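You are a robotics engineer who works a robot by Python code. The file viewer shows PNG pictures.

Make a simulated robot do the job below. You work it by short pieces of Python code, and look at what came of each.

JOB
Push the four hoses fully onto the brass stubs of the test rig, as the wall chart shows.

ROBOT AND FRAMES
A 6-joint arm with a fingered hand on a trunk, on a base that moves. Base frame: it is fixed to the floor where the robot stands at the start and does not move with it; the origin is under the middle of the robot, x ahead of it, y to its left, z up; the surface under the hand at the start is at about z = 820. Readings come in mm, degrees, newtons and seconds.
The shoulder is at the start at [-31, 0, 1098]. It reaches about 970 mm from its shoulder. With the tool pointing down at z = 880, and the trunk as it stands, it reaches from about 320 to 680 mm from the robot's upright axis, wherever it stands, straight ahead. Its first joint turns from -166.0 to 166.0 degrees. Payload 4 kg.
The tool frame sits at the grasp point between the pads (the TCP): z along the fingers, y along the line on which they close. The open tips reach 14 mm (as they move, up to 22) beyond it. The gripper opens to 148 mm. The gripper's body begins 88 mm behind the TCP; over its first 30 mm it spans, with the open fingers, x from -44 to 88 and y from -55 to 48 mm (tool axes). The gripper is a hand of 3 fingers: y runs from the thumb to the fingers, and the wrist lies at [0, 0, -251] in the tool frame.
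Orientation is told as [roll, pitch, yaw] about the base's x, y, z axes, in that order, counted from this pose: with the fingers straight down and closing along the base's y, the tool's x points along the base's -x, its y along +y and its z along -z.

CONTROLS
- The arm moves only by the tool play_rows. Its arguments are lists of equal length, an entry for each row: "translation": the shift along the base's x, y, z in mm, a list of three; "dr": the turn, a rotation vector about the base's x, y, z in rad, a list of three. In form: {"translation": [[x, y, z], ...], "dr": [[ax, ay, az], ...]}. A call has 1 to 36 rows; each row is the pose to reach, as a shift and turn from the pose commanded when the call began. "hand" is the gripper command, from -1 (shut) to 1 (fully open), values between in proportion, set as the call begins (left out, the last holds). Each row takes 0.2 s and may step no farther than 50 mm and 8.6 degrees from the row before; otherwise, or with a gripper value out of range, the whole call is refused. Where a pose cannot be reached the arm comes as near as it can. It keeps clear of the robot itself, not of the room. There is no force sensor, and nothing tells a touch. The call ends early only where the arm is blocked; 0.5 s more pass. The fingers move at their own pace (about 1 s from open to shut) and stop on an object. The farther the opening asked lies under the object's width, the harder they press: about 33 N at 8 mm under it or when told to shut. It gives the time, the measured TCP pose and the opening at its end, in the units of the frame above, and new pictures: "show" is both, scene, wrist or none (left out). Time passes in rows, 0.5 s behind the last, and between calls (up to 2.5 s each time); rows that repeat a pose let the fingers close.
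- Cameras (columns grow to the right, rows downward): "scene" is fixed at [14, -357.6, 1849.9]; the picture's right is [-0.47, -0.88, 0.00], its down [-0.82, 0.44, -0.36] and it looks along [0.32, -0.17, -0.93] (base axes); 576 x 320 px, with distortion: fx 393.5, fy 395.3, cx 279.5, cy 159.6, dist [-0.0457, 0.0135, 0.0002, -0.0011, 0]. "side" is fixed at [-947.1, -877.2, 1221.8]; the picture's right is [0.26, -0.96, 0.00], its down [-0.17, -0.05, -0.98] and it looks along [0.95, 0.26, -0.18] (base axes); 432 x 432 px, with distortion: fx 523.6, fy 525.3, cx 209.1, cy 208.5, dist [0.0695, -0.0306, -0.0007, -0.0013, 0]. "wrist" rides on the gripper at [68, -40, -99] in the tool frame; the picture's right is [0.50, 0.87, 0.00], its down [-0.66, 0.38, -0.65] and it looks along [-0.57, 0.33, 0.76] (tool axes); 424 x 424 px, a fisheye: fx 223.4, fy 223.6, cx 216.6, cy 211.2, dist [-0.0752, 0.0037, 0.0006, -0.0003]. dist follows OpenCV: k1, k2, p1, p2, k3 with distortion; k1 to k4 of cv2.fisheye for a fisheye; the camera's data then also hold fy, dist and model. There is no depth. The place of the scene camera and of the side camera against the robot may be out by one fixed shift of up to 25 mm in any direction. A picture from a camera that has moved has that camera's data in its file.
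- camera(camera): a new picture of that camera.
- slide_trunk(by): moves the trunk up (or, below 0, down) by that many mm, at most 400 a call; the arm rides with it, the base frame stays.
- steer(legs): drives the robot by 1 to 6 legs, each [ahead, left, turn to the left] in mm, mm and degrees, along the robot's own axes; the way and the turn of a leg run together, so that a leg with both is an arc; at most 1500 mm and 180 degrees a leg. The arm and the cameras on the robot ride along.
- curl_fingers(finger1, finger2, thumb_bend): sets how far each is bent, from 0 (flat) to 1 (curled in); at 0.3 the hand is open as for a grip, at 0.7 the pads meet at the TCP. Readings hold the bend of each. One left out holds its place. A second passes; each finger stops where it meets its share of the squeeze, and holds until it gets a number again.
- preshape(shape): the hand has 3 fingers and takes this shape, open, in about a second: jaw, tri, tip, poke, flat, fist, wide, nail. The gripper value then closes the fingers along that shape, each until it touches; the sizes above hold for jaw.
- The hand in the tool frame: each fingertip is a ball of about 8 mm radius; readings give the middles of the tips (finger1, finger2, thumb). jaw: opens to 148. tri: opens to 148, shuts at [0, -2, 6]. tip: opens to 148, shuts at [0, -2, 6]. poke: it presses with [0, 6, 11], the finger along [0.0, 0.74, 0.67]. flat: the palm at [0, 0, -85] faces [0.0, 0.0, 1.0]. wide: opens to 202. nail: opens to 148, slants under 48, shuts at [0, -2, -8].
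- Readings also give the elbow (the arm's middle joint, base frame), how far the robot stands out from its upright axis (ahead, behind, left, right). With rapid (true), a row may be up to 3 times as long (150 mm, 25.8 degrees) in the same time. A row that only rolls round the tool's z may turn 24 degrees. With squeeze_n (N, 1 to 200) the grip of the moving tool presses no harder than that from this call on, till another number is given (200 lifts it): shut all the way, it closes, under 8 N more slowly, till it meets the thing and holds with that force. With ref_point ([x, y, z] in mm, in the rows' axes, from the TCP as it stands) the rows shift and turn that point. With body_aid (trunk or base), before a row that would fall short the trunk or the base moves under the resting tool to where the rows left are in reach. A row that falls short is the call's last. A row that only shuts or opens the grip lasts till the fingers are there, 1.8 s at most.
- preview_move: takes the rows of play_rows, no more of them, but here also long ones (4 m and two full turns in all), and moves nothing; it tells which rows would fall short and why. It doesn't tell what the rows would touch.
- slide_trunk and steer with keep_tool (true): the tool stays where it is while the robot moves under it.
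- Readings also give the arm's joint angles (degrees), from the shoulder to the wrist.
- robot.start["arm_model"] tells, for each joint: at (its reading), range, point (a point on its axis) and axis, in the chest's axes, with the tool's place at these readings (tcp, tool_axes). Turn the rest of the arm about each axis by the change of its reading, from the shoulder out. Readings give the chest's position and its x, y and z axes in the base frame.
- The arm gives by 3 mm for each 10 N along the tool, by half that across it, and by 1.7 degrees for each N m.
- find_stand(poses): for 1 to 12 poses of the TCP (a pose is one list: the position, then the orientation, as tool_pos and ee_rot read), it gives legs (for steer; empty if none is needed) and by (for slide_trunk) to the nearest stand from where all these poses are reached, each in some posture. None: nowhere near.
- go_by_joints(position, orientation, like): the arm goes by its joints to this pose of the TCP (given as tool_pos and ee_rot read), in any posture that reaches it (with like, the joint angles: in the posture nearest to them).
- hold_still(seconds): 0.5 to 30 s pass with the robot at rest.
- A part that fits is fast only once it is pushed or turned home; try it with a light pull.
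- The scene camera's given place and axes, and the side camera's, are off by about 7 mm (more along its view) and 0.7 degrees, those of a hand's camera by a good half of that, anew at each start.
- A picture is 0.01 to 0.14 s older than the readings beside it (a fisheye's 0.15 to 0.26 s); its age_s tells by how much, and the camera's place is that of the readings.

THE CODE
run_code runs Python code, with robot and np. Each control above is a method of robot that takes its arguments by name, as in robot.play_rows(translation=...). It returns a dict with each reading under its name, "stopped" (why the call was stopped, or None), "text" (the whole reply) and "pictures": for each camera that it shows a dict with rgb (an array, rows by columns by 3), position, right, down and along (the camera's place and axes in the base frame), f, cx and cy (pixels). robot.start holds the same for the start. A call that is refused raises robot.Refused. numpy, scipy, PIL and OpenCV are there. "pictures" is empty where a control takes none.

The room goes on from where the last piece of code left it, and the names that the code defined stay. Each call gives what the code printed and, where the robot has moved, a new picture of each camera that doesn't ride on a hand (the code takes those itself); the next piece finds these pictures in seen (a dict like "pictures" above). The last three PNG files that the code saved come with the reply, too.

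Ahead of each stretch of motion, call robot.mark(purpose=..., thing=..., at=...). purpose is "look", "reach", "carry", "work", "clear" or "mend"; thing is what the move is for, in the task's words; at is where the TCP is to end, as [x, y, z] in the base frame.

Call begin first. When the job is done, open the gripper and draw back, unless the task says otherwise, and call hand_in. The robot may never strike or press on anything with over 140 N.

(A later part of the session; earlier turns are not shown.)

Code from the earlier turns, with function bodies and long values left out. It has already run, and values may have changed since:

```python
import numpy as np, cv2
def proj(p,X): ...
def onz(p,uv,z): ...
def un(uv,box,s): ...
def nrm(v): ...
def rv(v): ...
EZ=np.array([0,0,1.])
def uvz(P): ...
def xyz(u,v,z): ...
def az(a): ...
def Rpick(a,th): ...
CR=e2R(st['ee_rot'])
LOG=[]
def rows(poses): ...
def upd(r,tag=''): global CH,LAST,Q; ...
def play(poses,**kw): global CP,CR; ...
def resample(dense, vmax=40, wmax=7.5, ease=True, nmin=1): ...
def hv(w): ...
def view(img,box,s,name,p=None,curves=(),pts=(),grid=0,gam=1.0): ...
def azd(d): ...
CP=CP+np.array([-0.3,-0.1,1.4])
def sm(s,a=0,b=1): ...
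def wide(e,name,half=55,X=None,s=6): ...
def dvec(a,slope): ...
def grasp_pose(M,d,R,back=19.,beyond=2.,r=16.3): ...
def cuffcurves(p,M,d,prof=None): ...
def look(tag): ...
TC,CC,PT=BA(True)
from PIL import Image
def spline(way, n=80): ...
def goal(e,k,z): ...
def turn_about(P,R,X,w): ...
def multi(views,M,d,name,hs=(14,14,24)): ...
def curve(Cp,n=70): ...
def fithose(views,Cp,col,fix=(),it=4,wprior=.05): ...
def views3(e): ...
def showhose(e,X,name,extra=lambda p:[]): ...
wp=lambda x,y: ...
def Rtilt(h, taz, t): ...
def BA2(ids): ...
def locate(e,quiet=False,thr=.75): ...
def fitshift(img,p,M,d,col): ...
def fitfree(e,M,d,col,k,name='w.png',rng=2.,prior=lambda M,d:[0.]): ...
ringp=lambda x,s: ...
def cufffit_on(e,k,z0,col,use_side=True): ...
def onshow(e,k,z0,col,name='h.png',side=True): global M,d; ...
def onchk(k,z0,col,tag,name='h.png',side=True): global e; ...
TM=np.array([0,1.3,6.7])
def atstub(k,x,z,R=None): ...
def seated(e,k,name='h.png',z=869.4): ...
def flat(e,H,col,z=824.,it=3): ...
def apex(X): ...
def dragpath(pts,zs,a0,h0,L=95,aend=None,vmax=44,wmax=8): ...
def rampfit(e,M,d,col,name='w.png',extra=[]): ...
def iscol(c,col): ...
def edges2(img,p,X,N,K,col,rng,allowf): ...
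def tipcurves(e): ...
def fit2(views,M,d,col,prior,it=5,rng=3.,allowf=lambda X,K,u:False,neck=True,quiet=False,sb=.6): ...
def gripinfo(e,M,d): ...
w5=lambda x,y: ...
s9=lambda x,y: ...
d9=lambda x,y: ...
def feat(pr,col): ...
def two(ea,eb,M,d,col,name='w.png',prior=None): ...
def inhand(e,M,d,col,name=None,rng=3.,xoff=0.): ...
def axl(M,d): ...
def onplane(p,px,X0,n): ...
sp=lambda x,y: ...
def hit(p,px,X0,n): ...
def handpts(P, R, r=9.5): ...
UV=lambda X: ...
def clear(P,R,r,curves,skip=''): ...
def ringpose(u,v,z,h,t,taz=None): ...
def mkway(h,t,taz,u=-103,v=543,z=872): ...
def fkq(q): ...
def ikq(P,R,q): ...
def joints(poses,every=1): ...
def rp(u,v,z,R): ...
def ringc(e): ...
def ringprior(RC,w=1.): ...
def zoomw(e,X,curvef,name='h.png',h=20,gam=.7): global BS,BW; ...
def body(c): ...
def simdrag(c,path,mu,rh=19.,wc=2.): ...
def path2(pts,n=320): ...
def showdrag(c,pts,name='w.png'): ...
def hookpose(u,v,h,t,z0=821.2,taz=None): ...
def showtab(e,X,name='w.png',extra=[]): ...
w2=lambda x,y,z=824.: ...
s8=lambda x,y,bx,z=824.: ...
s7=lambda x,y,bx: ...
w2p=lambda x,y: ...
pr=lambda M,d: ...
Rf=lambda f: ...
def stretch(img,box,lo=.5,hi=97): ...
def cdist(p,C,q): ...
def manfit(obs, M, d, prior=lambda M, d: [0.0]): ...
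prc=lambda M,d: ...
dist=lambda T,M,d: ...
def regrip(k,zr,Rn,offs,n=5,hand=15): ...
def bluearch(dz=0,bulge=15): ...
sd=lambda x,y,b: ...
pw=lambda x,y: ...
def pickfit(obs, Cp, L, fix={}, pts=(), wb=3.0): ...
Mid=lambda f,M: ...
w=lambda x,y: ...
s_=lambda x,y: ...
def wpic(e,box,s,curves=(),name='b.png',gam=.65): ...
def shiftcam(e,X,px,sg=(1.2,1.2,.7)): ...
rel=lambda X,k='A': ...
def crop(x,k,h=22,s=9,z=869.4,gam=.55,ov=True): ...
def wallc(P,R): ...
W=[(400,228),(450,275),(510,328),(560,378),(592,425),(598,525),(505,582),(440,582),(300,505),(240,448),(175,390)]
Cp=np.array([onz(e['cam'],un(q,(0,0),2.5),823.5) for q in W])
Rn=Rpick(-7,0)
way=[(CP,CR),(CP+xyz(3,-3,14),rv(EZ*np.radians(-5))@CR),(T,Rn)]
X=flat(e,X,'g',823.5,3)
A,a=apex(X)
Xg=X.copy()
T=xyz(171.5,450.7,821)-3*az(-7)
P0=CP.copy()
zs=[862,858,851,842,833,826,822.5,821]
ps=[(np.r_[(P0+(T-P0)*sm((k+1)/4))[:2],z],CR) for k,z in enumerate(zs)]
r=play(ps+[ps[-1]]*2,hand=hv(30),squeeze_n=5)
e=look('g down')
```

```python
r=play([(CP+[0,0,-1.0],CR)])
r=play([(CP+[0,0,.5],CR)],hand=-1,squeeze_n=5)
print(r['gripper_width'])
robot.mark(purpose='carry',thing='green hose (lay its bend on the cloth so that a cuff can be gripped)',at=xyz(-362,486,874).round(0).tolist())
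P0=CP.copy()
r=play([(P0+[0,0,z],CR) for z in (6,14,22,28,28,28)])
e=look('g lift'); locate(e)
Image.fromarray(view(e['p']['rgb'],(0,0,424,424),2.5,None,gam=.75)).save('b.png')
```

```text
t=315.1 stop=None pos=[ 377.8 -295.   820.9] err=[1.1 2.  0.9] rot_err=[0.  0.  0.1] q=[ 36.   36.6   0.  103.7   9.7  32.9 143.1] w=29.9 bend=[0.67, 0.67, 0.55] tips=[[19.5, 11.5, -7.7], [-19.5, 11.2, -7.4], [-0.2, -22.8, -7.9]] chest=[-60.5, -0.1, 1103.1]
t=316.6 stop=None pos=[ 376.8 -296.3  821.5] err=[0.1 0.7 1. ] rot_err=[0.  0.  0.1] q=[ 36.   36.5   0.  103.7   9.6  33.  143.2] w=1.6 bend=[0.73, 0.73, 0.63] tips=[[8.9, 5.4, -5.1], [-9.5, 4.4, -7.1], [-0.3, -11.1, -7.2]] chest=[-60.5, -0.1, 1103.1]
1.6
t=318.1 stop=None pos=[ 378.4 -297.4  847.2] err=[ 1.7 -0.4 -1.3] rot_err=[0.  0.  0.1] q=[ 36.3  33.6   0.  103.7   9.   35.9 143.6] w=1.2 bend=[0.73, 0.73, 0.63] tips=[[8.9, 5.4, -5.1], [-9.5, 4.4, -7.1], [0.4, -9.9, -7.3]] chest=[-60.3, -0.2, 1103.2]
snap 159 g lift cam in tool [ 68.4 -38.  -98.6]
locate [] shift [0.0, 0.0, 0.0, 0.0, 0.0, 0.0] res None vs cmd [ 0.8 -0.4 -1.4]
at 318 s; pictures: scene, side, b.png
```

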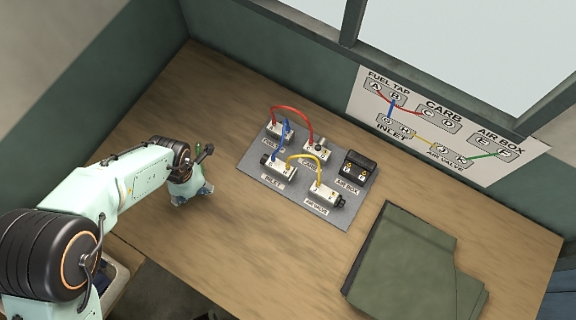

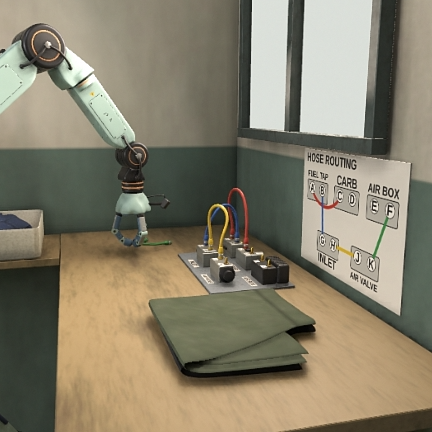

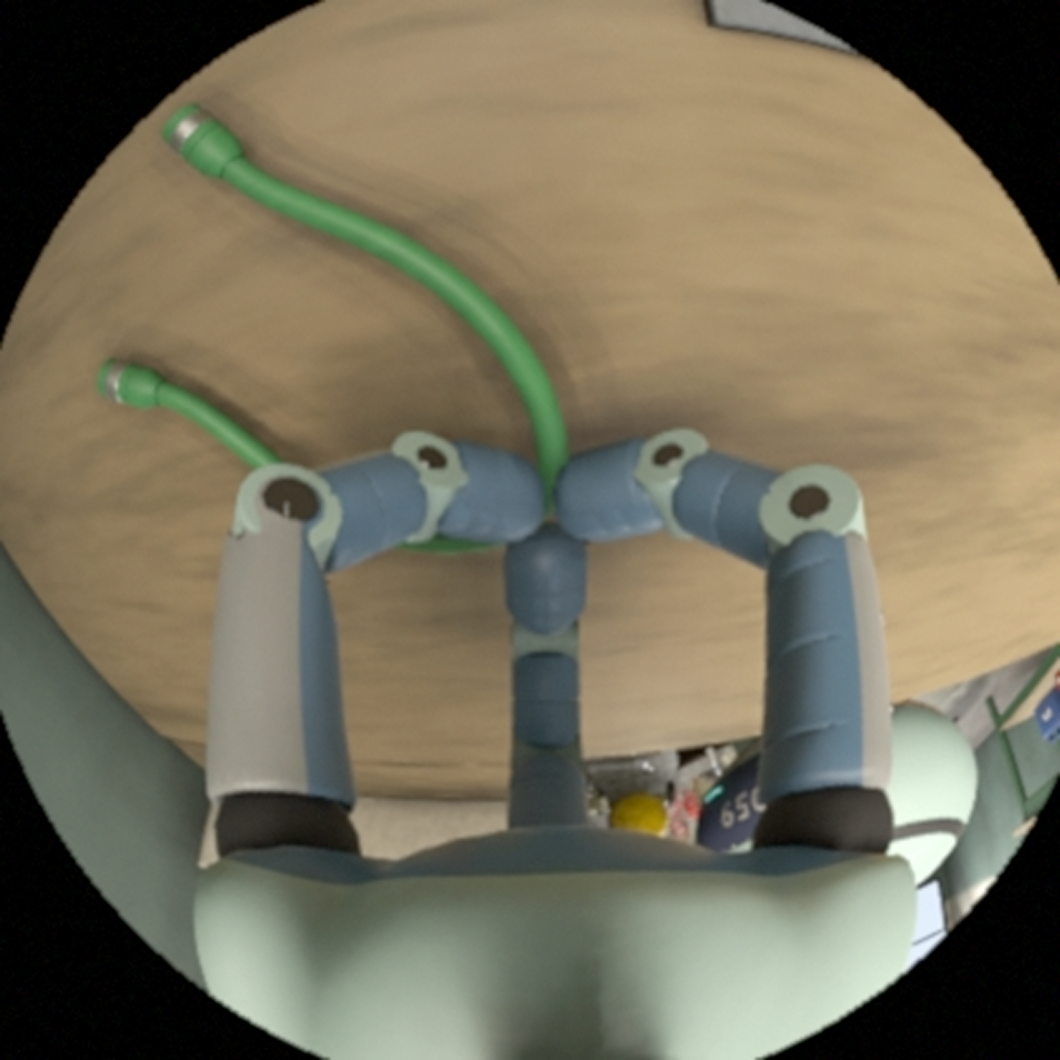

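```python
c=uvz(CP); print(c)
pts=[c[:2],(110,440),(0,445),(-130,465),(-240,481),(-300,485),(-350,486)]
zs=[c[2],853,856,858,864,868,868]
ps,A=dragpath(pts,zs,-7,-7,L=115,aend=31)
print(len(ps),A[-1]); print(joints(ps).round(0)[::2]); print([uvz(p).round(0).tolist() for p,R in ps])
t,d=rows(ps); print(robot.preview_move(translation=t,dr=d)['text'])
```

```text
[169.1 448.8 848.5]
15 38.00000000000001
[[ 38.  33. 105.   9.  35. 140.]
 [ 45.  30. 111.  12.  33. 117.]
 [ 55.  30. 113.  14.  32.  93.]
 [ 64.  33. 111.  15.  34.  74.]
 [ 73.  36. 105.  14.  37.  62.]
 [ 81.  41.  97.  13.  42.  55.]
 [ 88.  46.  87.  12.  47.  51.]
 [ 92.  50.  81.  12.  50.  50.]]
[[157.0, 446.0, 850.0], [130.0, 442.0, 852.0], [92.0, 439.0, 854.0], [52.0, 440.0, 855.0], [12.0, 444.0, 856.0], [-28.0, 449.0, 856.0], [-68.0, 455.0, 857.0], [-107.0, 461.0, 857.0], [-147.0, 468.0, 859.0], [-186.0, 474.0, 861.0], [-226.0, 479.0, 863.0], [-266.0, 483.0, 866.0], [-306.0, 485.0, 868.0], [-336.0, 486.0, 868.0], [-350.0, 486.0, 868.0]]
every row is in reach
fingertips at the last pose, as now bent (base frame): [[-48.0, -607.0, 874.0], [-57.0, -591.0, 875.0], [-39.0, -592.0, 875.0]]
at 318 s; pictures: scene, side
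```

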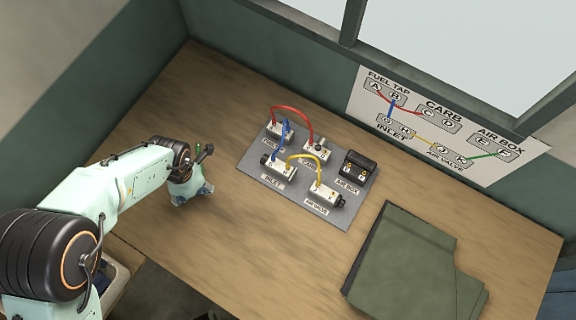

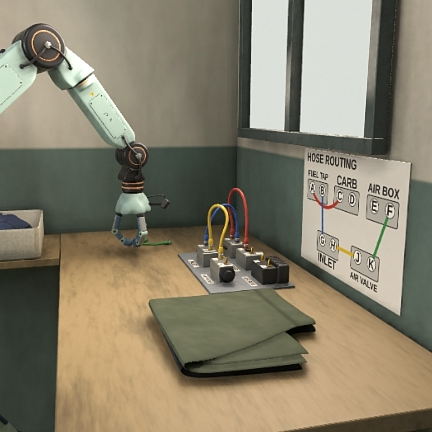

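```python
pts=[c[:2],(110,440),(0,445),(-130,463),(-240,478),(-300,482),(-352,483)]
ps,A=dragpath(pts,zs,-7,-7,L=115,aend=31)
r=play(ps+[ps[-1]]*2)
e=look('g over cloth'); locate(e)
Image.fromarray(np.hstack([view(e['p']['rgb'],(0,0,424,424),2,None,gam=.75),view(LOG[114]['p']['rgb'],(0,0,424,424),2,None,gam=.75)])).save('b.png')
wide(e,'a.png',45,xyz(-290,483,850),8)
```

```text
t=321.7 stop=None pos=[ -52.6 -594.6  868.8] err=[-0.7  0.8  0.8] rot_err=[-0.2 -0.   0.1] q=[92.3 49.3  0.  81.6 11.6 49.9 49. ] w=1.1 bend=[0.73, 0.73, 0.63] tips=[[9.8, 5.2, -6.9], [-9.5, 4.4, -7.1], [0.4, -9.9, -7.3]] chest=[-60.4, -0.1, 1103.2]
snap 160 g over cloth cam in tool [ 69.7 -38.8 -99.5]
locate [] shift [0.0, 0.0, 0.0, 0.0, 0.0, 0.0] res None vs cmd [-0.2 -1.4  1. ]
S box (311, 228) s 8
D box (137, 251) s 8
at 322 s; pictures: scene, side, b.png, a.png
```

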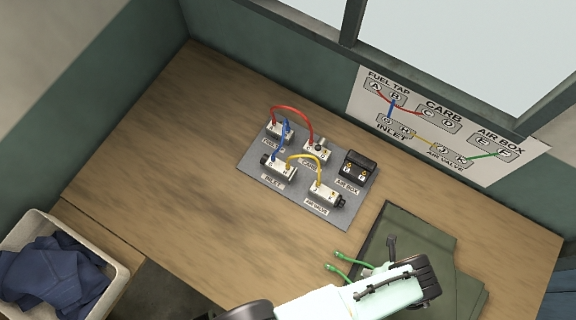

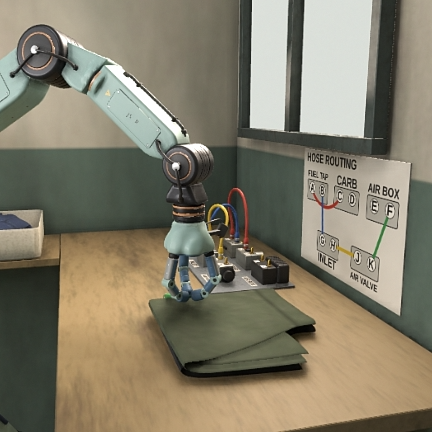

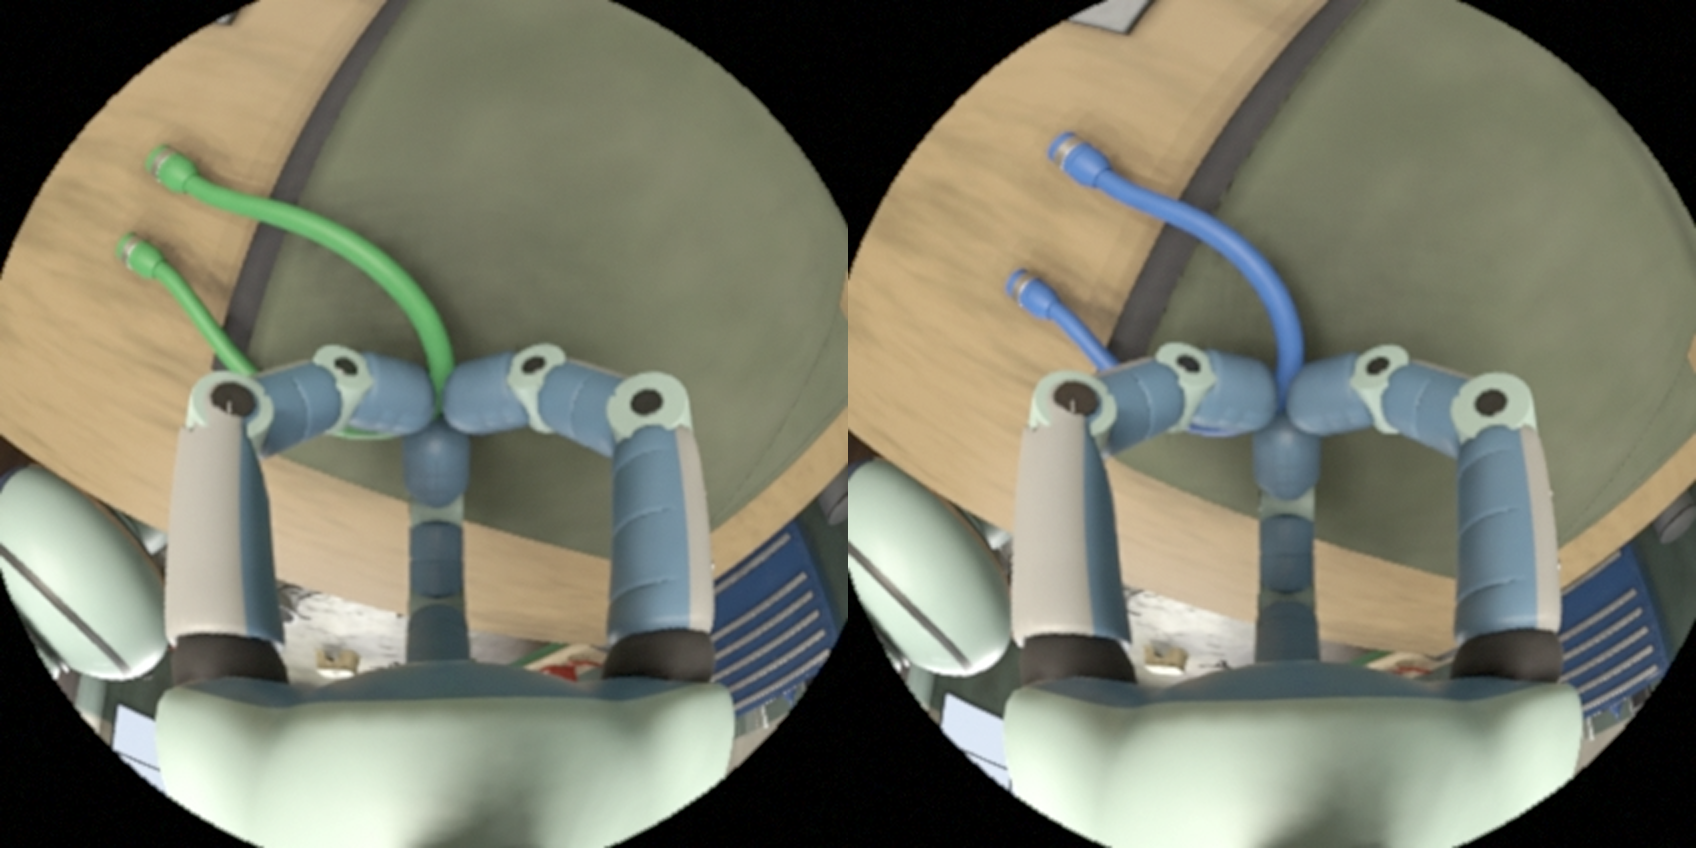

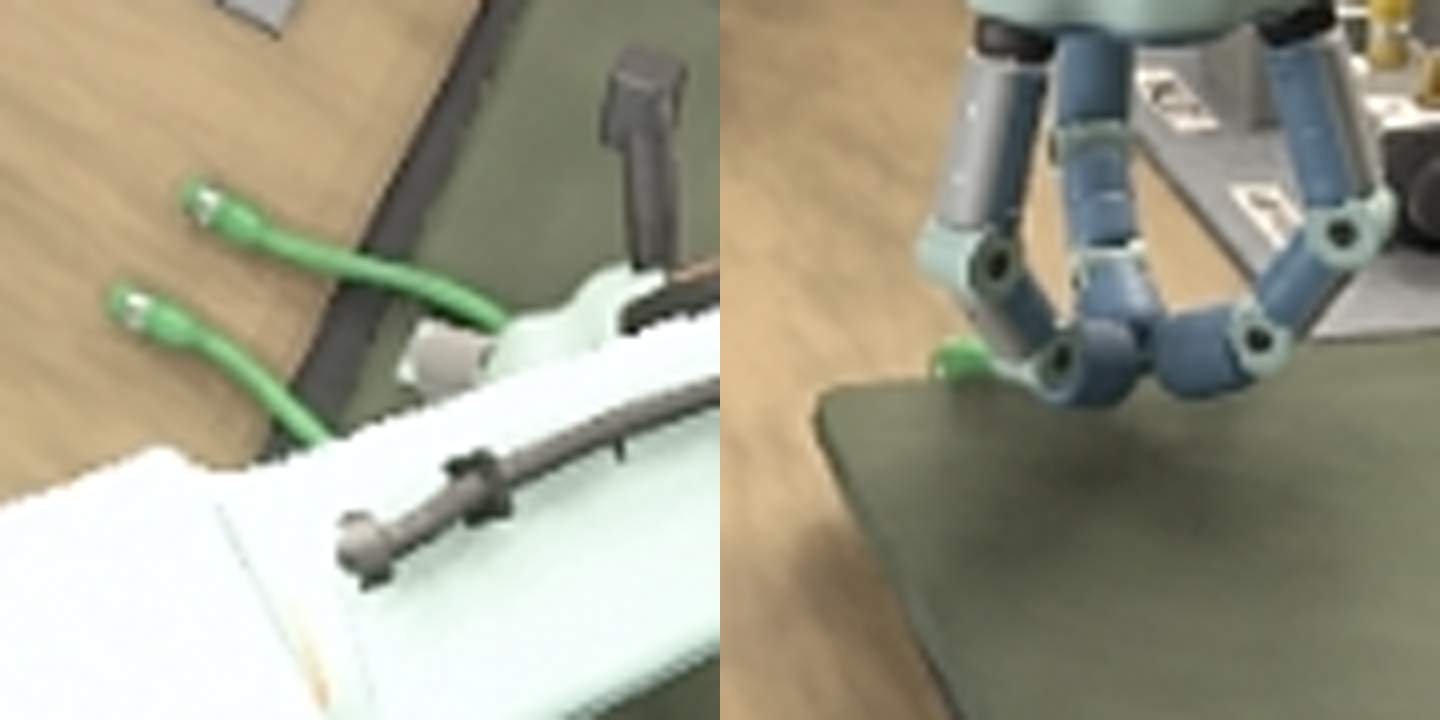

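```python
for q in [(157,158),(125,245)]: print(uvz(onz(e['cam'],w2p(*q),825.5)))
for q in [(1060-848,148),(1018-848,283)]: print('blue',uvz(onz(LOG[114]['cam'],w2p(*q),825.5)))
for q in [(190,195),(118,298)]: print('scene',uvz(onz(CC['S'],un(q,(311,228),8),825.5)))
ims=[cv2.resize(LOG[i]['p']['rgb'],(636,636),interpolation=cv2.INTER_CUBIC) for i in (23,24,25)]
Image.fromarray(np.hstack(ims)).save('a.png')
```

```text
[-221.8  501.6  825.5]
[-217.2  461.2  825.5]
blue [-224.2  512.3  825.5]
blue [-227.9  453.9  825.5]
scene [-221.1  504.5  825.5]
scene [-216.9  465.   825.5]
at 322 s; pictures: a.png
```

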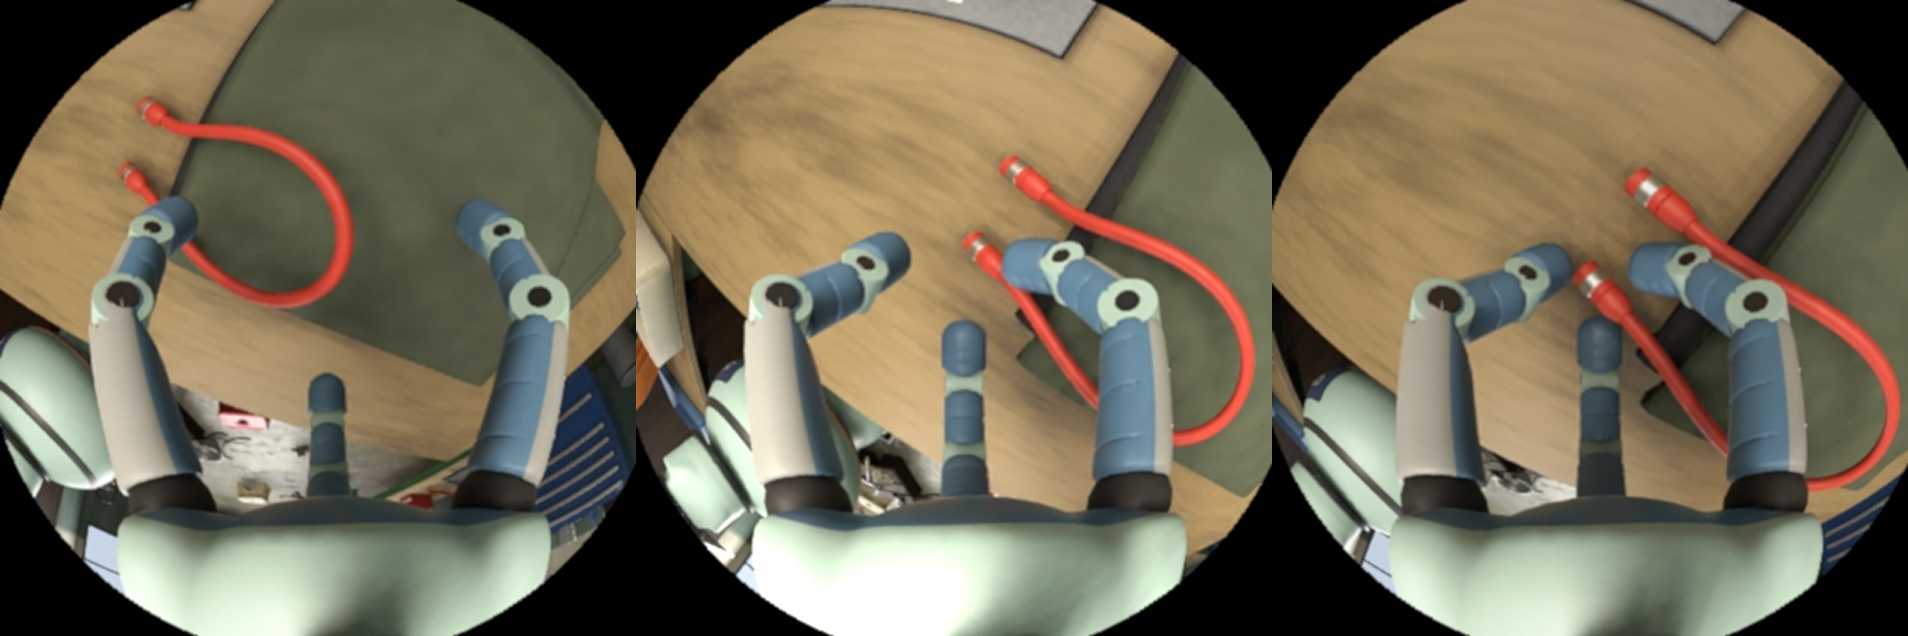

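```python
P0=CP.copy()
r=play([(P0+xyz(-12,0,11)*f,CR) for f in (.3,.75,1)])
r=robot.preshape(shape='tri'); upd(r)
e=look('g ramp'); locate(e)
Image.fromarray(view(e['p']['rgb'],(0,0,424,424),2.5,None,gam=.75)).save('b.png')
wide(e,'a.png',45,xyz(-290,483,850),8)
```

```text
t=322.5 stop=None pos=[ -61.8 -601.9  880. ] err=[ 0.4 -0.3  1. ] rot_err=[-0.3  0.1  0.1] q=[93.4 49.5  0.  79.5 11.2 51.8 48.5] w=1.1 bend=[0.73, 0.73, 0.63] tips=[[9.8, 5.2, -6.9], [-9.5, 4.4, -7.1], [0.4, -9.9, -7.3]] chest=[-60.4, -0.1, 1103.2]
t=323.4 stop=None pos=[ -61.6 -601.7  879.7] err=[ 0.6 -0.1  0.7] rot_err=[-0.3  0.1  0.1] q=[93.4 49.5  0.  79.5 11.2 51.8 48.5] w=139.5 bend=[0.31, 0.33, 0.33] tips=[[68.9, 40.2, 6.4], [-65.4, 36.6, 7.8], [-0.7, -77.2, 7.7]] chest=[-60.4, -0.1, 1103.2]
snap 161 g ramp cam in tool [ 68.3 -37.8 -98.4]
locate [] shift [0.0, 0.0, 0.0, 0.0, 0.0, 0.0] res None vs cmd [-0.5 -0.7  0.3]
S box (311, 228) s 8
D box (137, 251) s 8
at 324 s; pictures: scene, side, b.png, a.png
```

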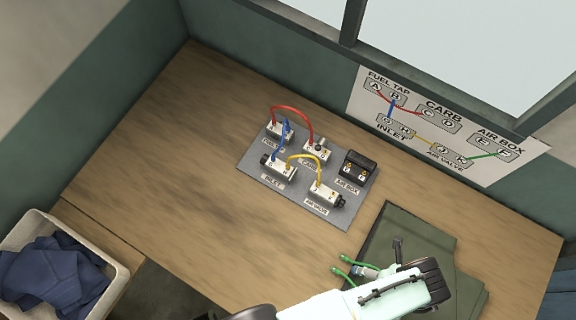

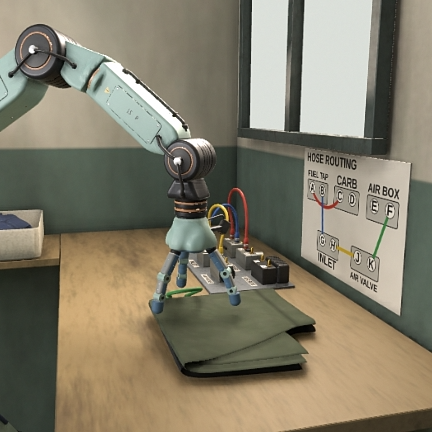

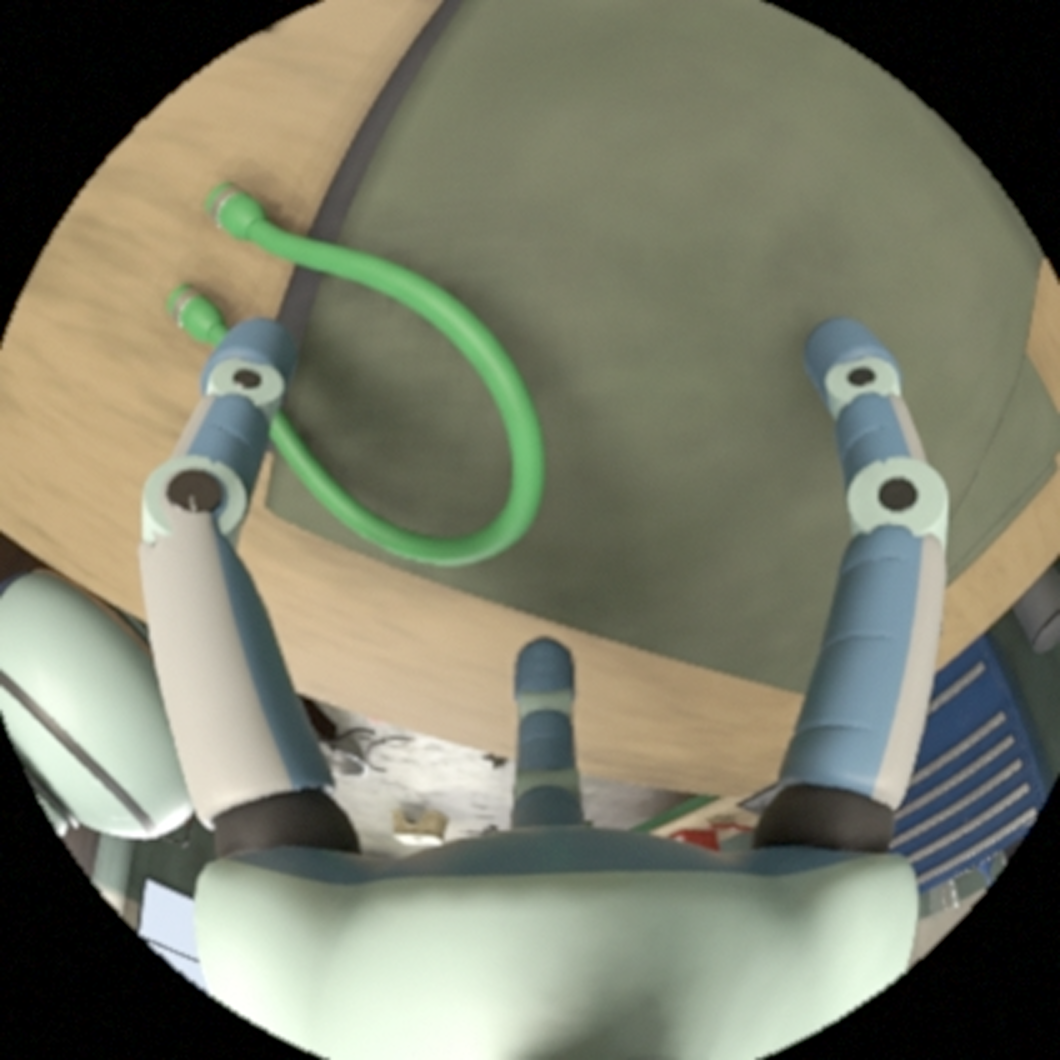

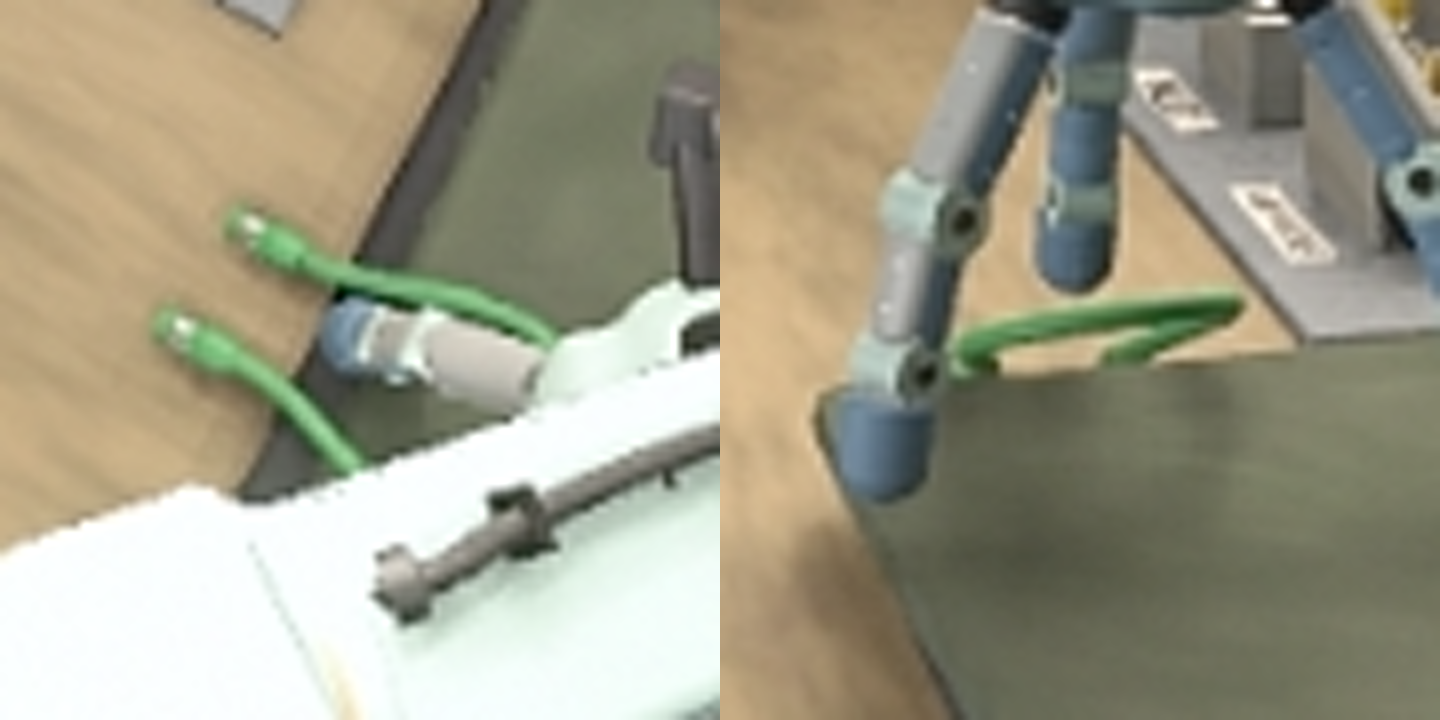

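```python
M=onz(e['cam'],wp(222,200),824.5); print(uvz(M))
d=dvec(28,32)
M,d=rampfit(e,M,d,'g')
```

```text
[-238.5  500.3  824.5]
fit2: [{'sil': 26, 'neck': 0, 'mouth': 7, 'b1': 5, 'b2': 15}, {'sil': 29, 'neck': 0, 'mouth': 14, 'b1': 0, 'b2': 15}] bias [-0.7 -0.7] rms 0.66
mouth [-243.   503.8  833.7] az 27.1 slope 30.3
at 324 s; pictures: w.png
```

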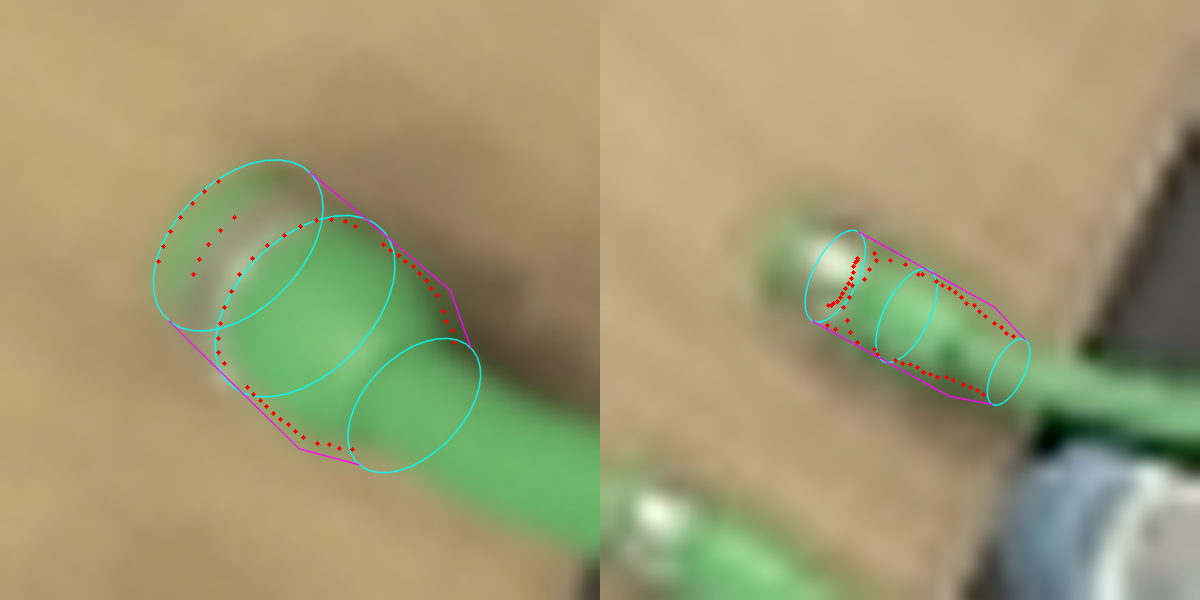

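```python
M=xyz(-237,501,824.6); d=dvec(28,31); e1=e
Rg=Rpick(28,10); Pg=grasp_pose(M,d,Rg,back=21,beyond=2.8); print(uvz(Pg),uvz(Pg+Rg@TM))
Pp=Pg+[0,0,36]+az(28)*4
way=[(CP,CR),(CP+xyz(10,2,24),CR),(xyz(-300,494,903),Rpick(29,6)),(Pp,Rg)]
ps=resample(spline(way,80),vmax=32,wmax=6); print([uvz(p).round(0).tolist() for p,R in ps])
robot.mark(purpose='reach',thing='green hose cuff',at=Pg.round(0).tolist())
r=play(ps[:2]); 
r=play(ps[2:]+[ps[-1]]*2,hand=hv(27),squeeze_n=20)
e=look('g pre'); locate(e)
zoomw(e,M-12*d,lambda p:cuffcurves(p,M,d),h=30)
Image.fromarray(view(e['p']['rgb'],(0,0,424,424),2.5,None,gam=.75)).save('b.png')
```

```text
[-249.5  500.3  840.7] [-249.6  500.3  833.9]
[[-362.0, 483.0, 889.0], [-351.0, 486.0, 905.0], [-324.0, 490.0, 908.0], [-297.0, 494.0, 902.0], [-272.0, 498.0, 892.0], [-254.0, 500.0, 882.0], [-246.0, 501.0, 877.0]]
t=324.5 stop=None pos=[ -49.7 -595.   905.3] err=[-0.1  2.   0.4] rot_err=[0.  0.4 0.2] q=[92.7 46.4  0.  80.4 11.1 54.3 49.5] w=148.0 bend=[0.3, 0.3, 0.3] tips=[[71.2, 40.7, 6.2], [-69.8, 41.2, 5.9], [-0.3, -82.1, 5.7]] chest=[-60.4, 0.0, 1103.2]
t=326.4 stop=None pos=[  48.6 -554.7  876.5] err=[ 0.3  0.7 -0.2] rot_err=[-0.1 -0.   0.1] q=[86.4 45.8  0.  86.2 22.6 53.9 50.7] w=41.8 bend=[0.61, 0.61, 0.56] tips=[[22.4, 13.4, 5.8], [-21.0, 11.4, 6.4], [0.2, -33.7, 5.3]] chest=[-60.4, -0.1, 1103.2]
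snap 162 g pre cam in tool [ 68.8 -38.6 -99.6]
locate [] shift [0.0, 0.0, 0.0, 0.0, 0.0, 0.0] res None vs cmd [ 0.3 -1.  -0.1]
BW (199, 138, 259, 198) s 10 BS (175, 286, 195, 306) s 30
at 327 s; pictures: scene, side, h.png, b.png
```

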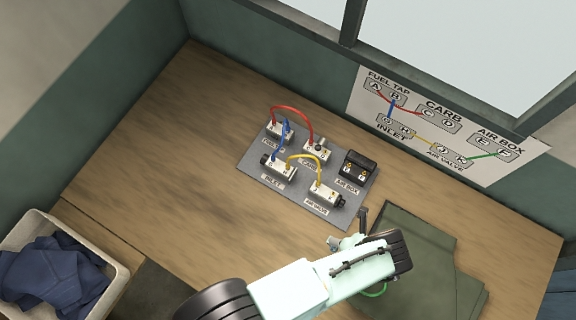

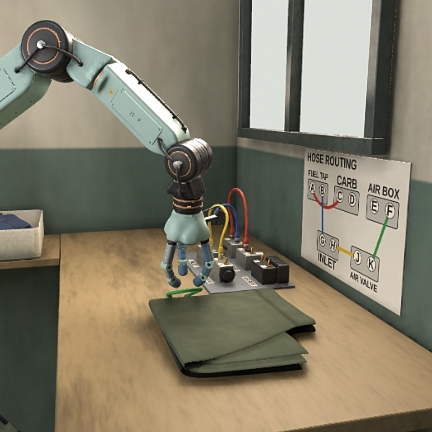

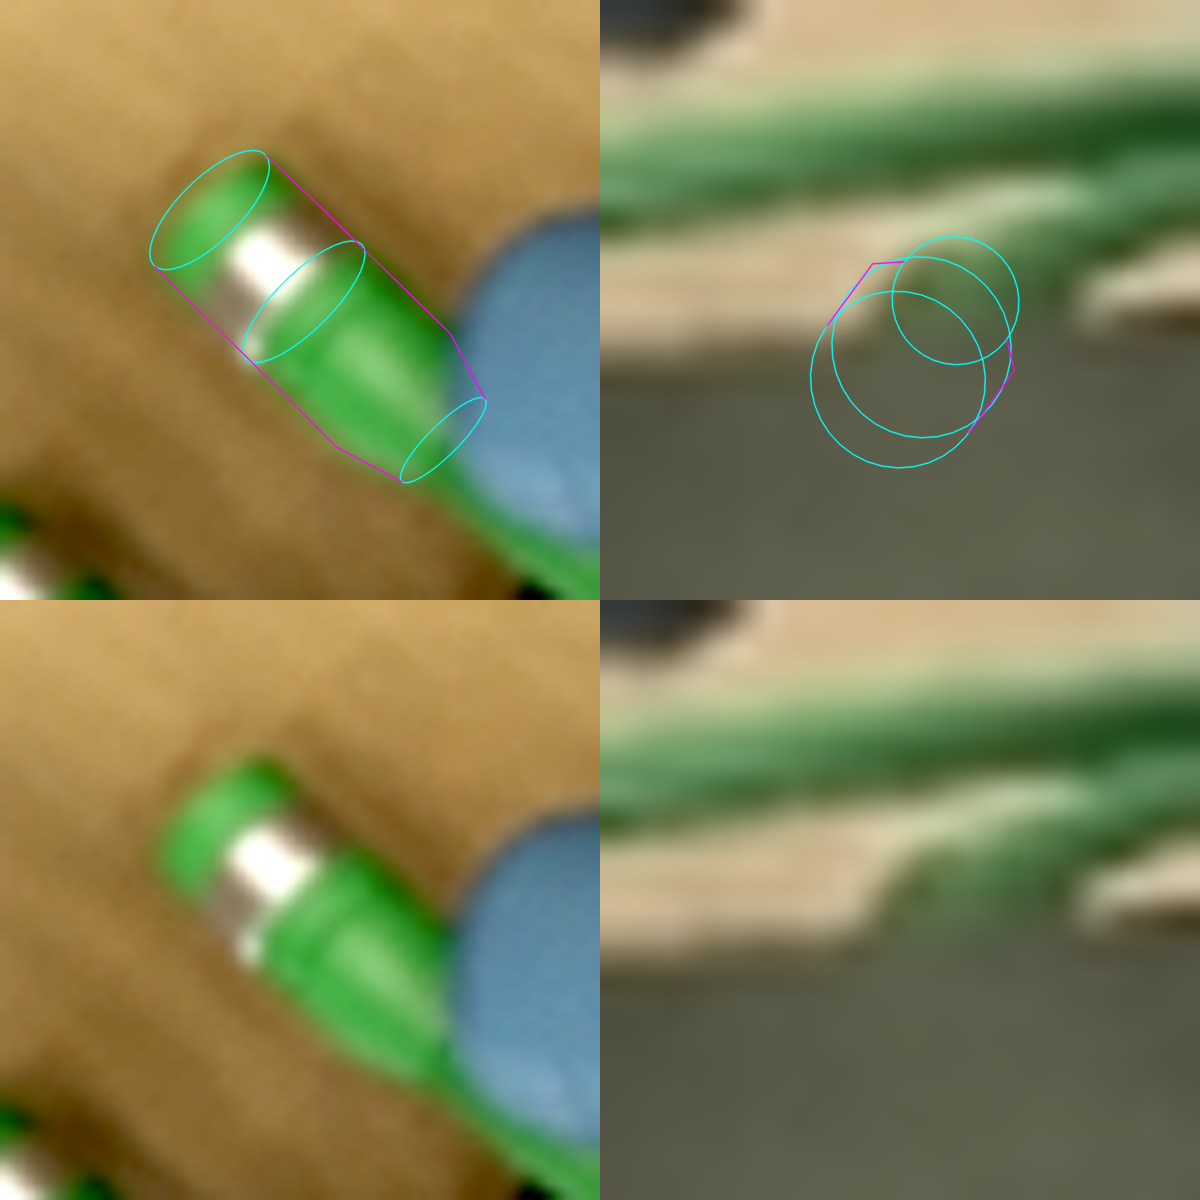

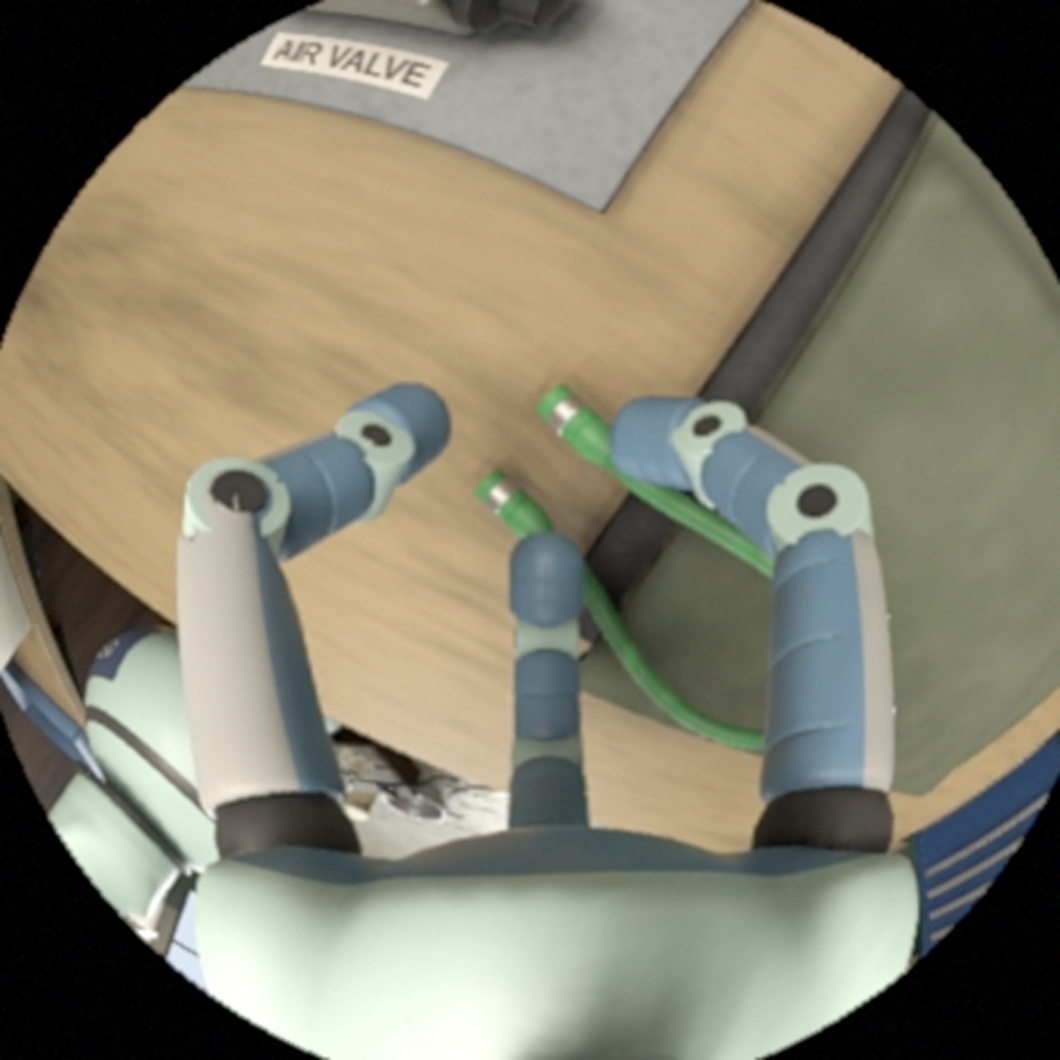

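```python
pr=lambda M,d:[(M[2]-6.2*np.sqrt(1-d[2]**2)-819.4)/.5]
M2,d2,E=fit2([(e['p']['rgb'],e['cam']),(e1['p']['rgb'],e1['cam'])],M,d,'g',pr,rng=2.,neck=False)
print(uvz(M2),azd(d2),np.degrees(np.arcsin(-d2[2])))
M3,d3,E=fit2([(e['p']['rgb'],e['cam'])],M,d,'g',pr,rng=2.,neck=False)
print(uvz(M3),azd(d3),np.degrees(np.arcsin(-d3[2])))
ims=[]
for x in (e,e1):
    u=proj(x['cam'],M2-12*d2); box=(int(u[0])-25,int(u[1])-25,int(u[0])+25,int(u[1])+25); ims.append(view(x['p']['rgb'],box,12,None,x['cam'],cuffcurves(x['cam'],M2,d2),gam=.9))
Image.fromarray(np.hstack(ims)).save('a.png')
```

```text
fit2: [{'sil': 26, 'neck': 0, 'mouth': 15, 'b1': 10, 'b2': 15}, {'sil': 26, 'neck': 0, 'mouth': 7, 'b1': 5, 'b2': 15}] bias [-0.2 -0.3] rms 0.20
[-237.7  500.7  824.4] 26.776572389592403 28.567504734758515
fit2: [{'sil': 26, 'neck': 0, 'mouth': 15, 'b1': 10, 'b2': 15}] bias [-0.2] rms 0.20
[-237.8  500.8  824.9] 28.056551202175342 29.81468902989205
at 327 s; pictures: a.png
```

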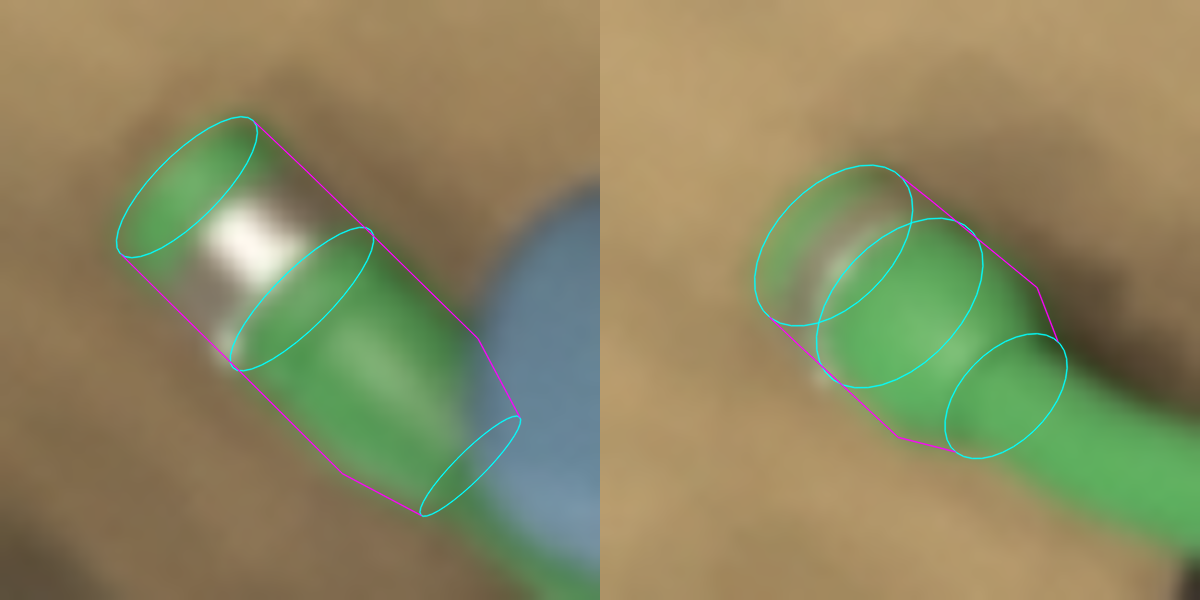

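```python
M,d=M2,nrm(d2+d3); 
Rg=Rpick(27.5,18); offP=e['P']-e['CP']; Pg=grasp_pose(M,d,Rg,back=21.5,beyond=2.8)-offP
X,rad,nm=handpts(Pg,Rg,19); U=UV(X)
prof=np.array([(-275,820),(-276,833),(-288,850),(-400,850)]); pp=np.vstack([np.linspace(a,b,30) for a,b in zip(prof[:-1],prof[1:])])
D=np.linalg.norm(U[:,None,[0,2]]-pp[None],axis=2).min(1)-rad; print('cloth',D.min().round(1),nm[D.argmin()],'table',(U[:,2]-rad).min().round(1))
way=[(CP,CR),(Pg+[0,0,18]+az(27)*2,Rpick(27.5,16)),(Pg,Rg)]
ps=resample(spline(way,40),vmax=12,wmax=5)
r=play(ps+[ps[-1]]*2)
e=look('g at'); locate(e)
M3,d3,E=fit2([(e['p']['rgb'],e['cam'])],M,d,'g',pr,rng=2.,neck=False)
print(uvz(M3),azd(d3),np.degrees(np.arcsin(-d3[2])))
gripinfo(e,e['R'].T@(M3-e['P']),e['R'].T@d3)
wpic(e,(170,130,280,240),7,cuffcurves(e['cam'],M3,d3),gam=.8)
```

```text
cloth 0.1 f11 table 824.0
t=328.7 stop=None pos=[  41.8 -558.5  842.7] err=[-0.9  0.6  1.6] rot_err=[0.1 0.6 0.1] q=[89.1 52.5  0.  81.4 28.8 58.2 44.6] w=25.7 bend=[0.63, 0.63, 0.63] tips=[[18.5, 8.5, 5.9], [-19.1, 10.6, 6.1], [0.0, -21.8, 5.6]] chest=[-60.0, 0.1, 1102.4]
snap 163 g at cam in tool [  68.6  -39.2 -100.2]
locate [] shift [0.0, 0.0, 0.0, 0.0, 0.0, 0.0] res None vs cmd [-0.7 -1.4  2. ]
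fit2: [{'sil': 25, 'neck': 0, 'mouth': 15, 'b1': 9, 'b2': 15}] bias [-0.3] rms 0.24
[-237.9  503.8  824.6] 26.291444619915566 33.47665589067008
mouth [3.6, -9.0, 22.2] phi 39.0 side 1.3 back 24.3 beyond 4.2 x 3.3| thumb back 4.9 dist 20.7
(170, 130, 280, 240) 7
at 329 s; pictures: scene, side, b.png
```

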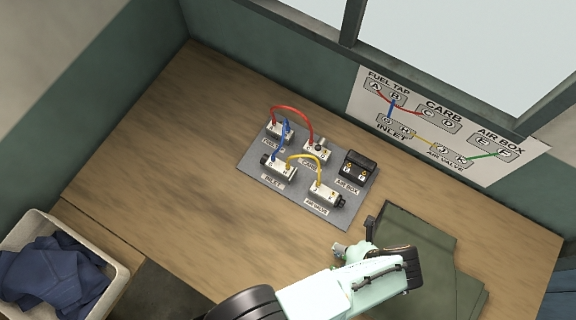

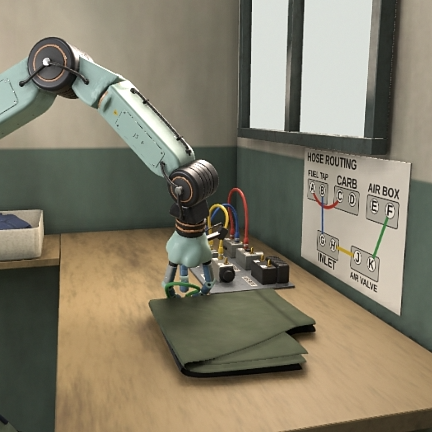

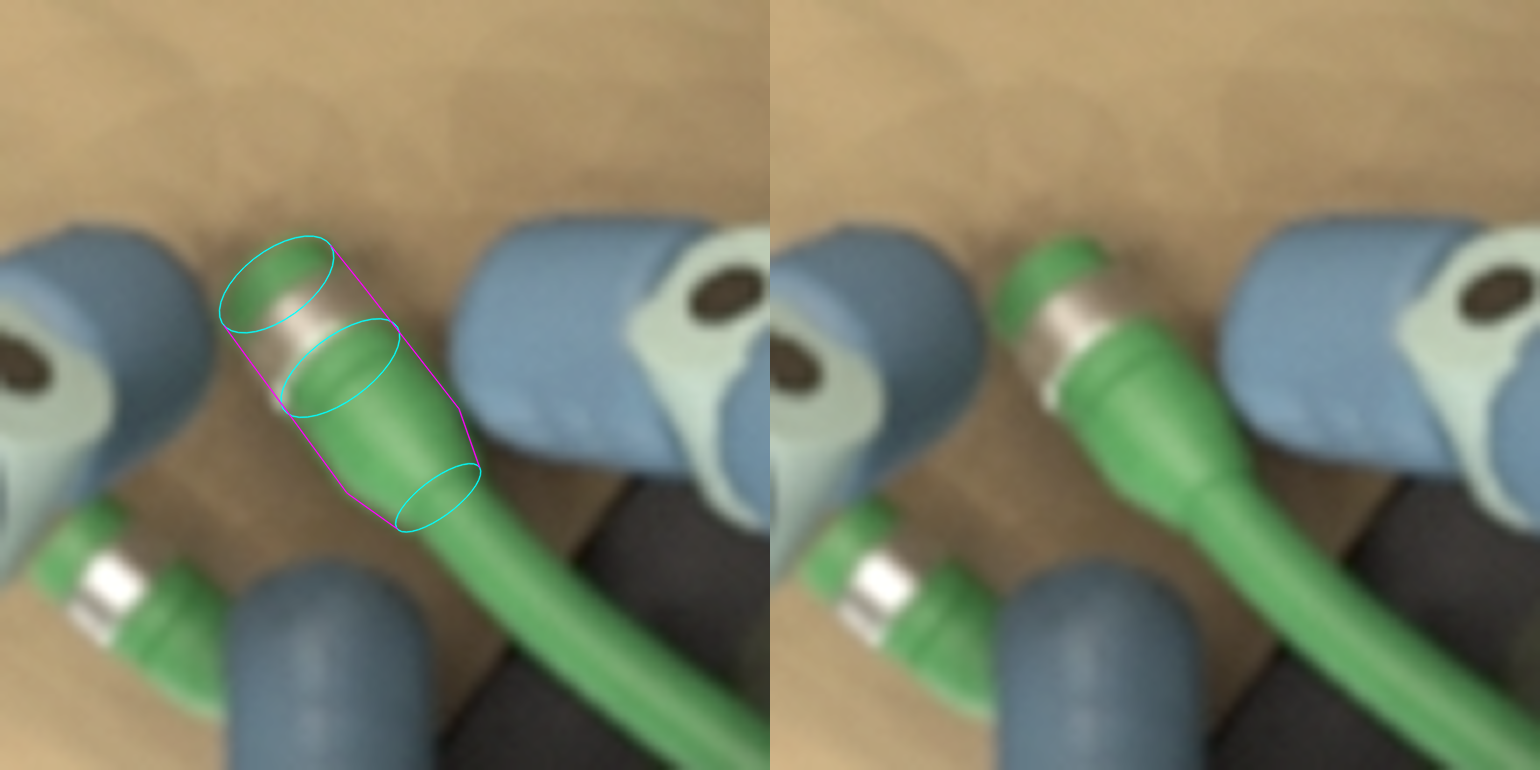

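```python
e2=LOG[162]
Mf=onz(e2['cam'],wp(487,483),824.6); df=dvec(20,30)
Mf,df,E=fit2([(e2['p']['rgb'],e2['cam'])],Mf,df,'g',pr,rng=2.5,neck=False); print(uvz(Mf),azd(df),np.degrees(np.arcsin(-df[2])))
Mf2,df2,E=fit2([(e['p']['rgb'],e['cam'])],Mf,df,'g',pr,rng=3,neck=False); print(uvz(Mf2),azd(df2),np.degrees(np.arcsin(-df2[2])))
print(uvz(e['MP']),uvz(e['P']),uvz(e['CP']))
Image.fromarray(np.hstack([view(e['p']['rgb'],(130,100,330,300),4,None,e['cam'],cuffcurves(e['cam'],Mf,df)+cuffcurves(e['cam'],M,d),gam=.8),view(e2['p']['rgb'],(130,100,330,300),4,None,e2['cam'],cuffcurves(e2['cam'],Mf,df)+cuffcurves(e2['cam'],M,d),gam=.8)])).save('a.png')
```

```text
fit2: [{'sil': 28, 'neck': 0, 'mouth': 15, 'b1': 9, 'b2': 15}] bias [-0.2] rms 0.21
[-233.5  461.4  825. ] 32.77780503199764 26.818018023196228
fit2: [{'sil': 20, 'neck': 0, 'mouth': 13, 'b1': 11, 'b2': 13}] bias [-0.4] rms 0.28
[-231.8  466.1  825.7] 29.23601165755786 12.14811591832888
[-252.7  499.8  842.7] [-252.9  499.4  843.1] [-252.3  500.8  841.1]
at 329 s; pictures: a.png
```

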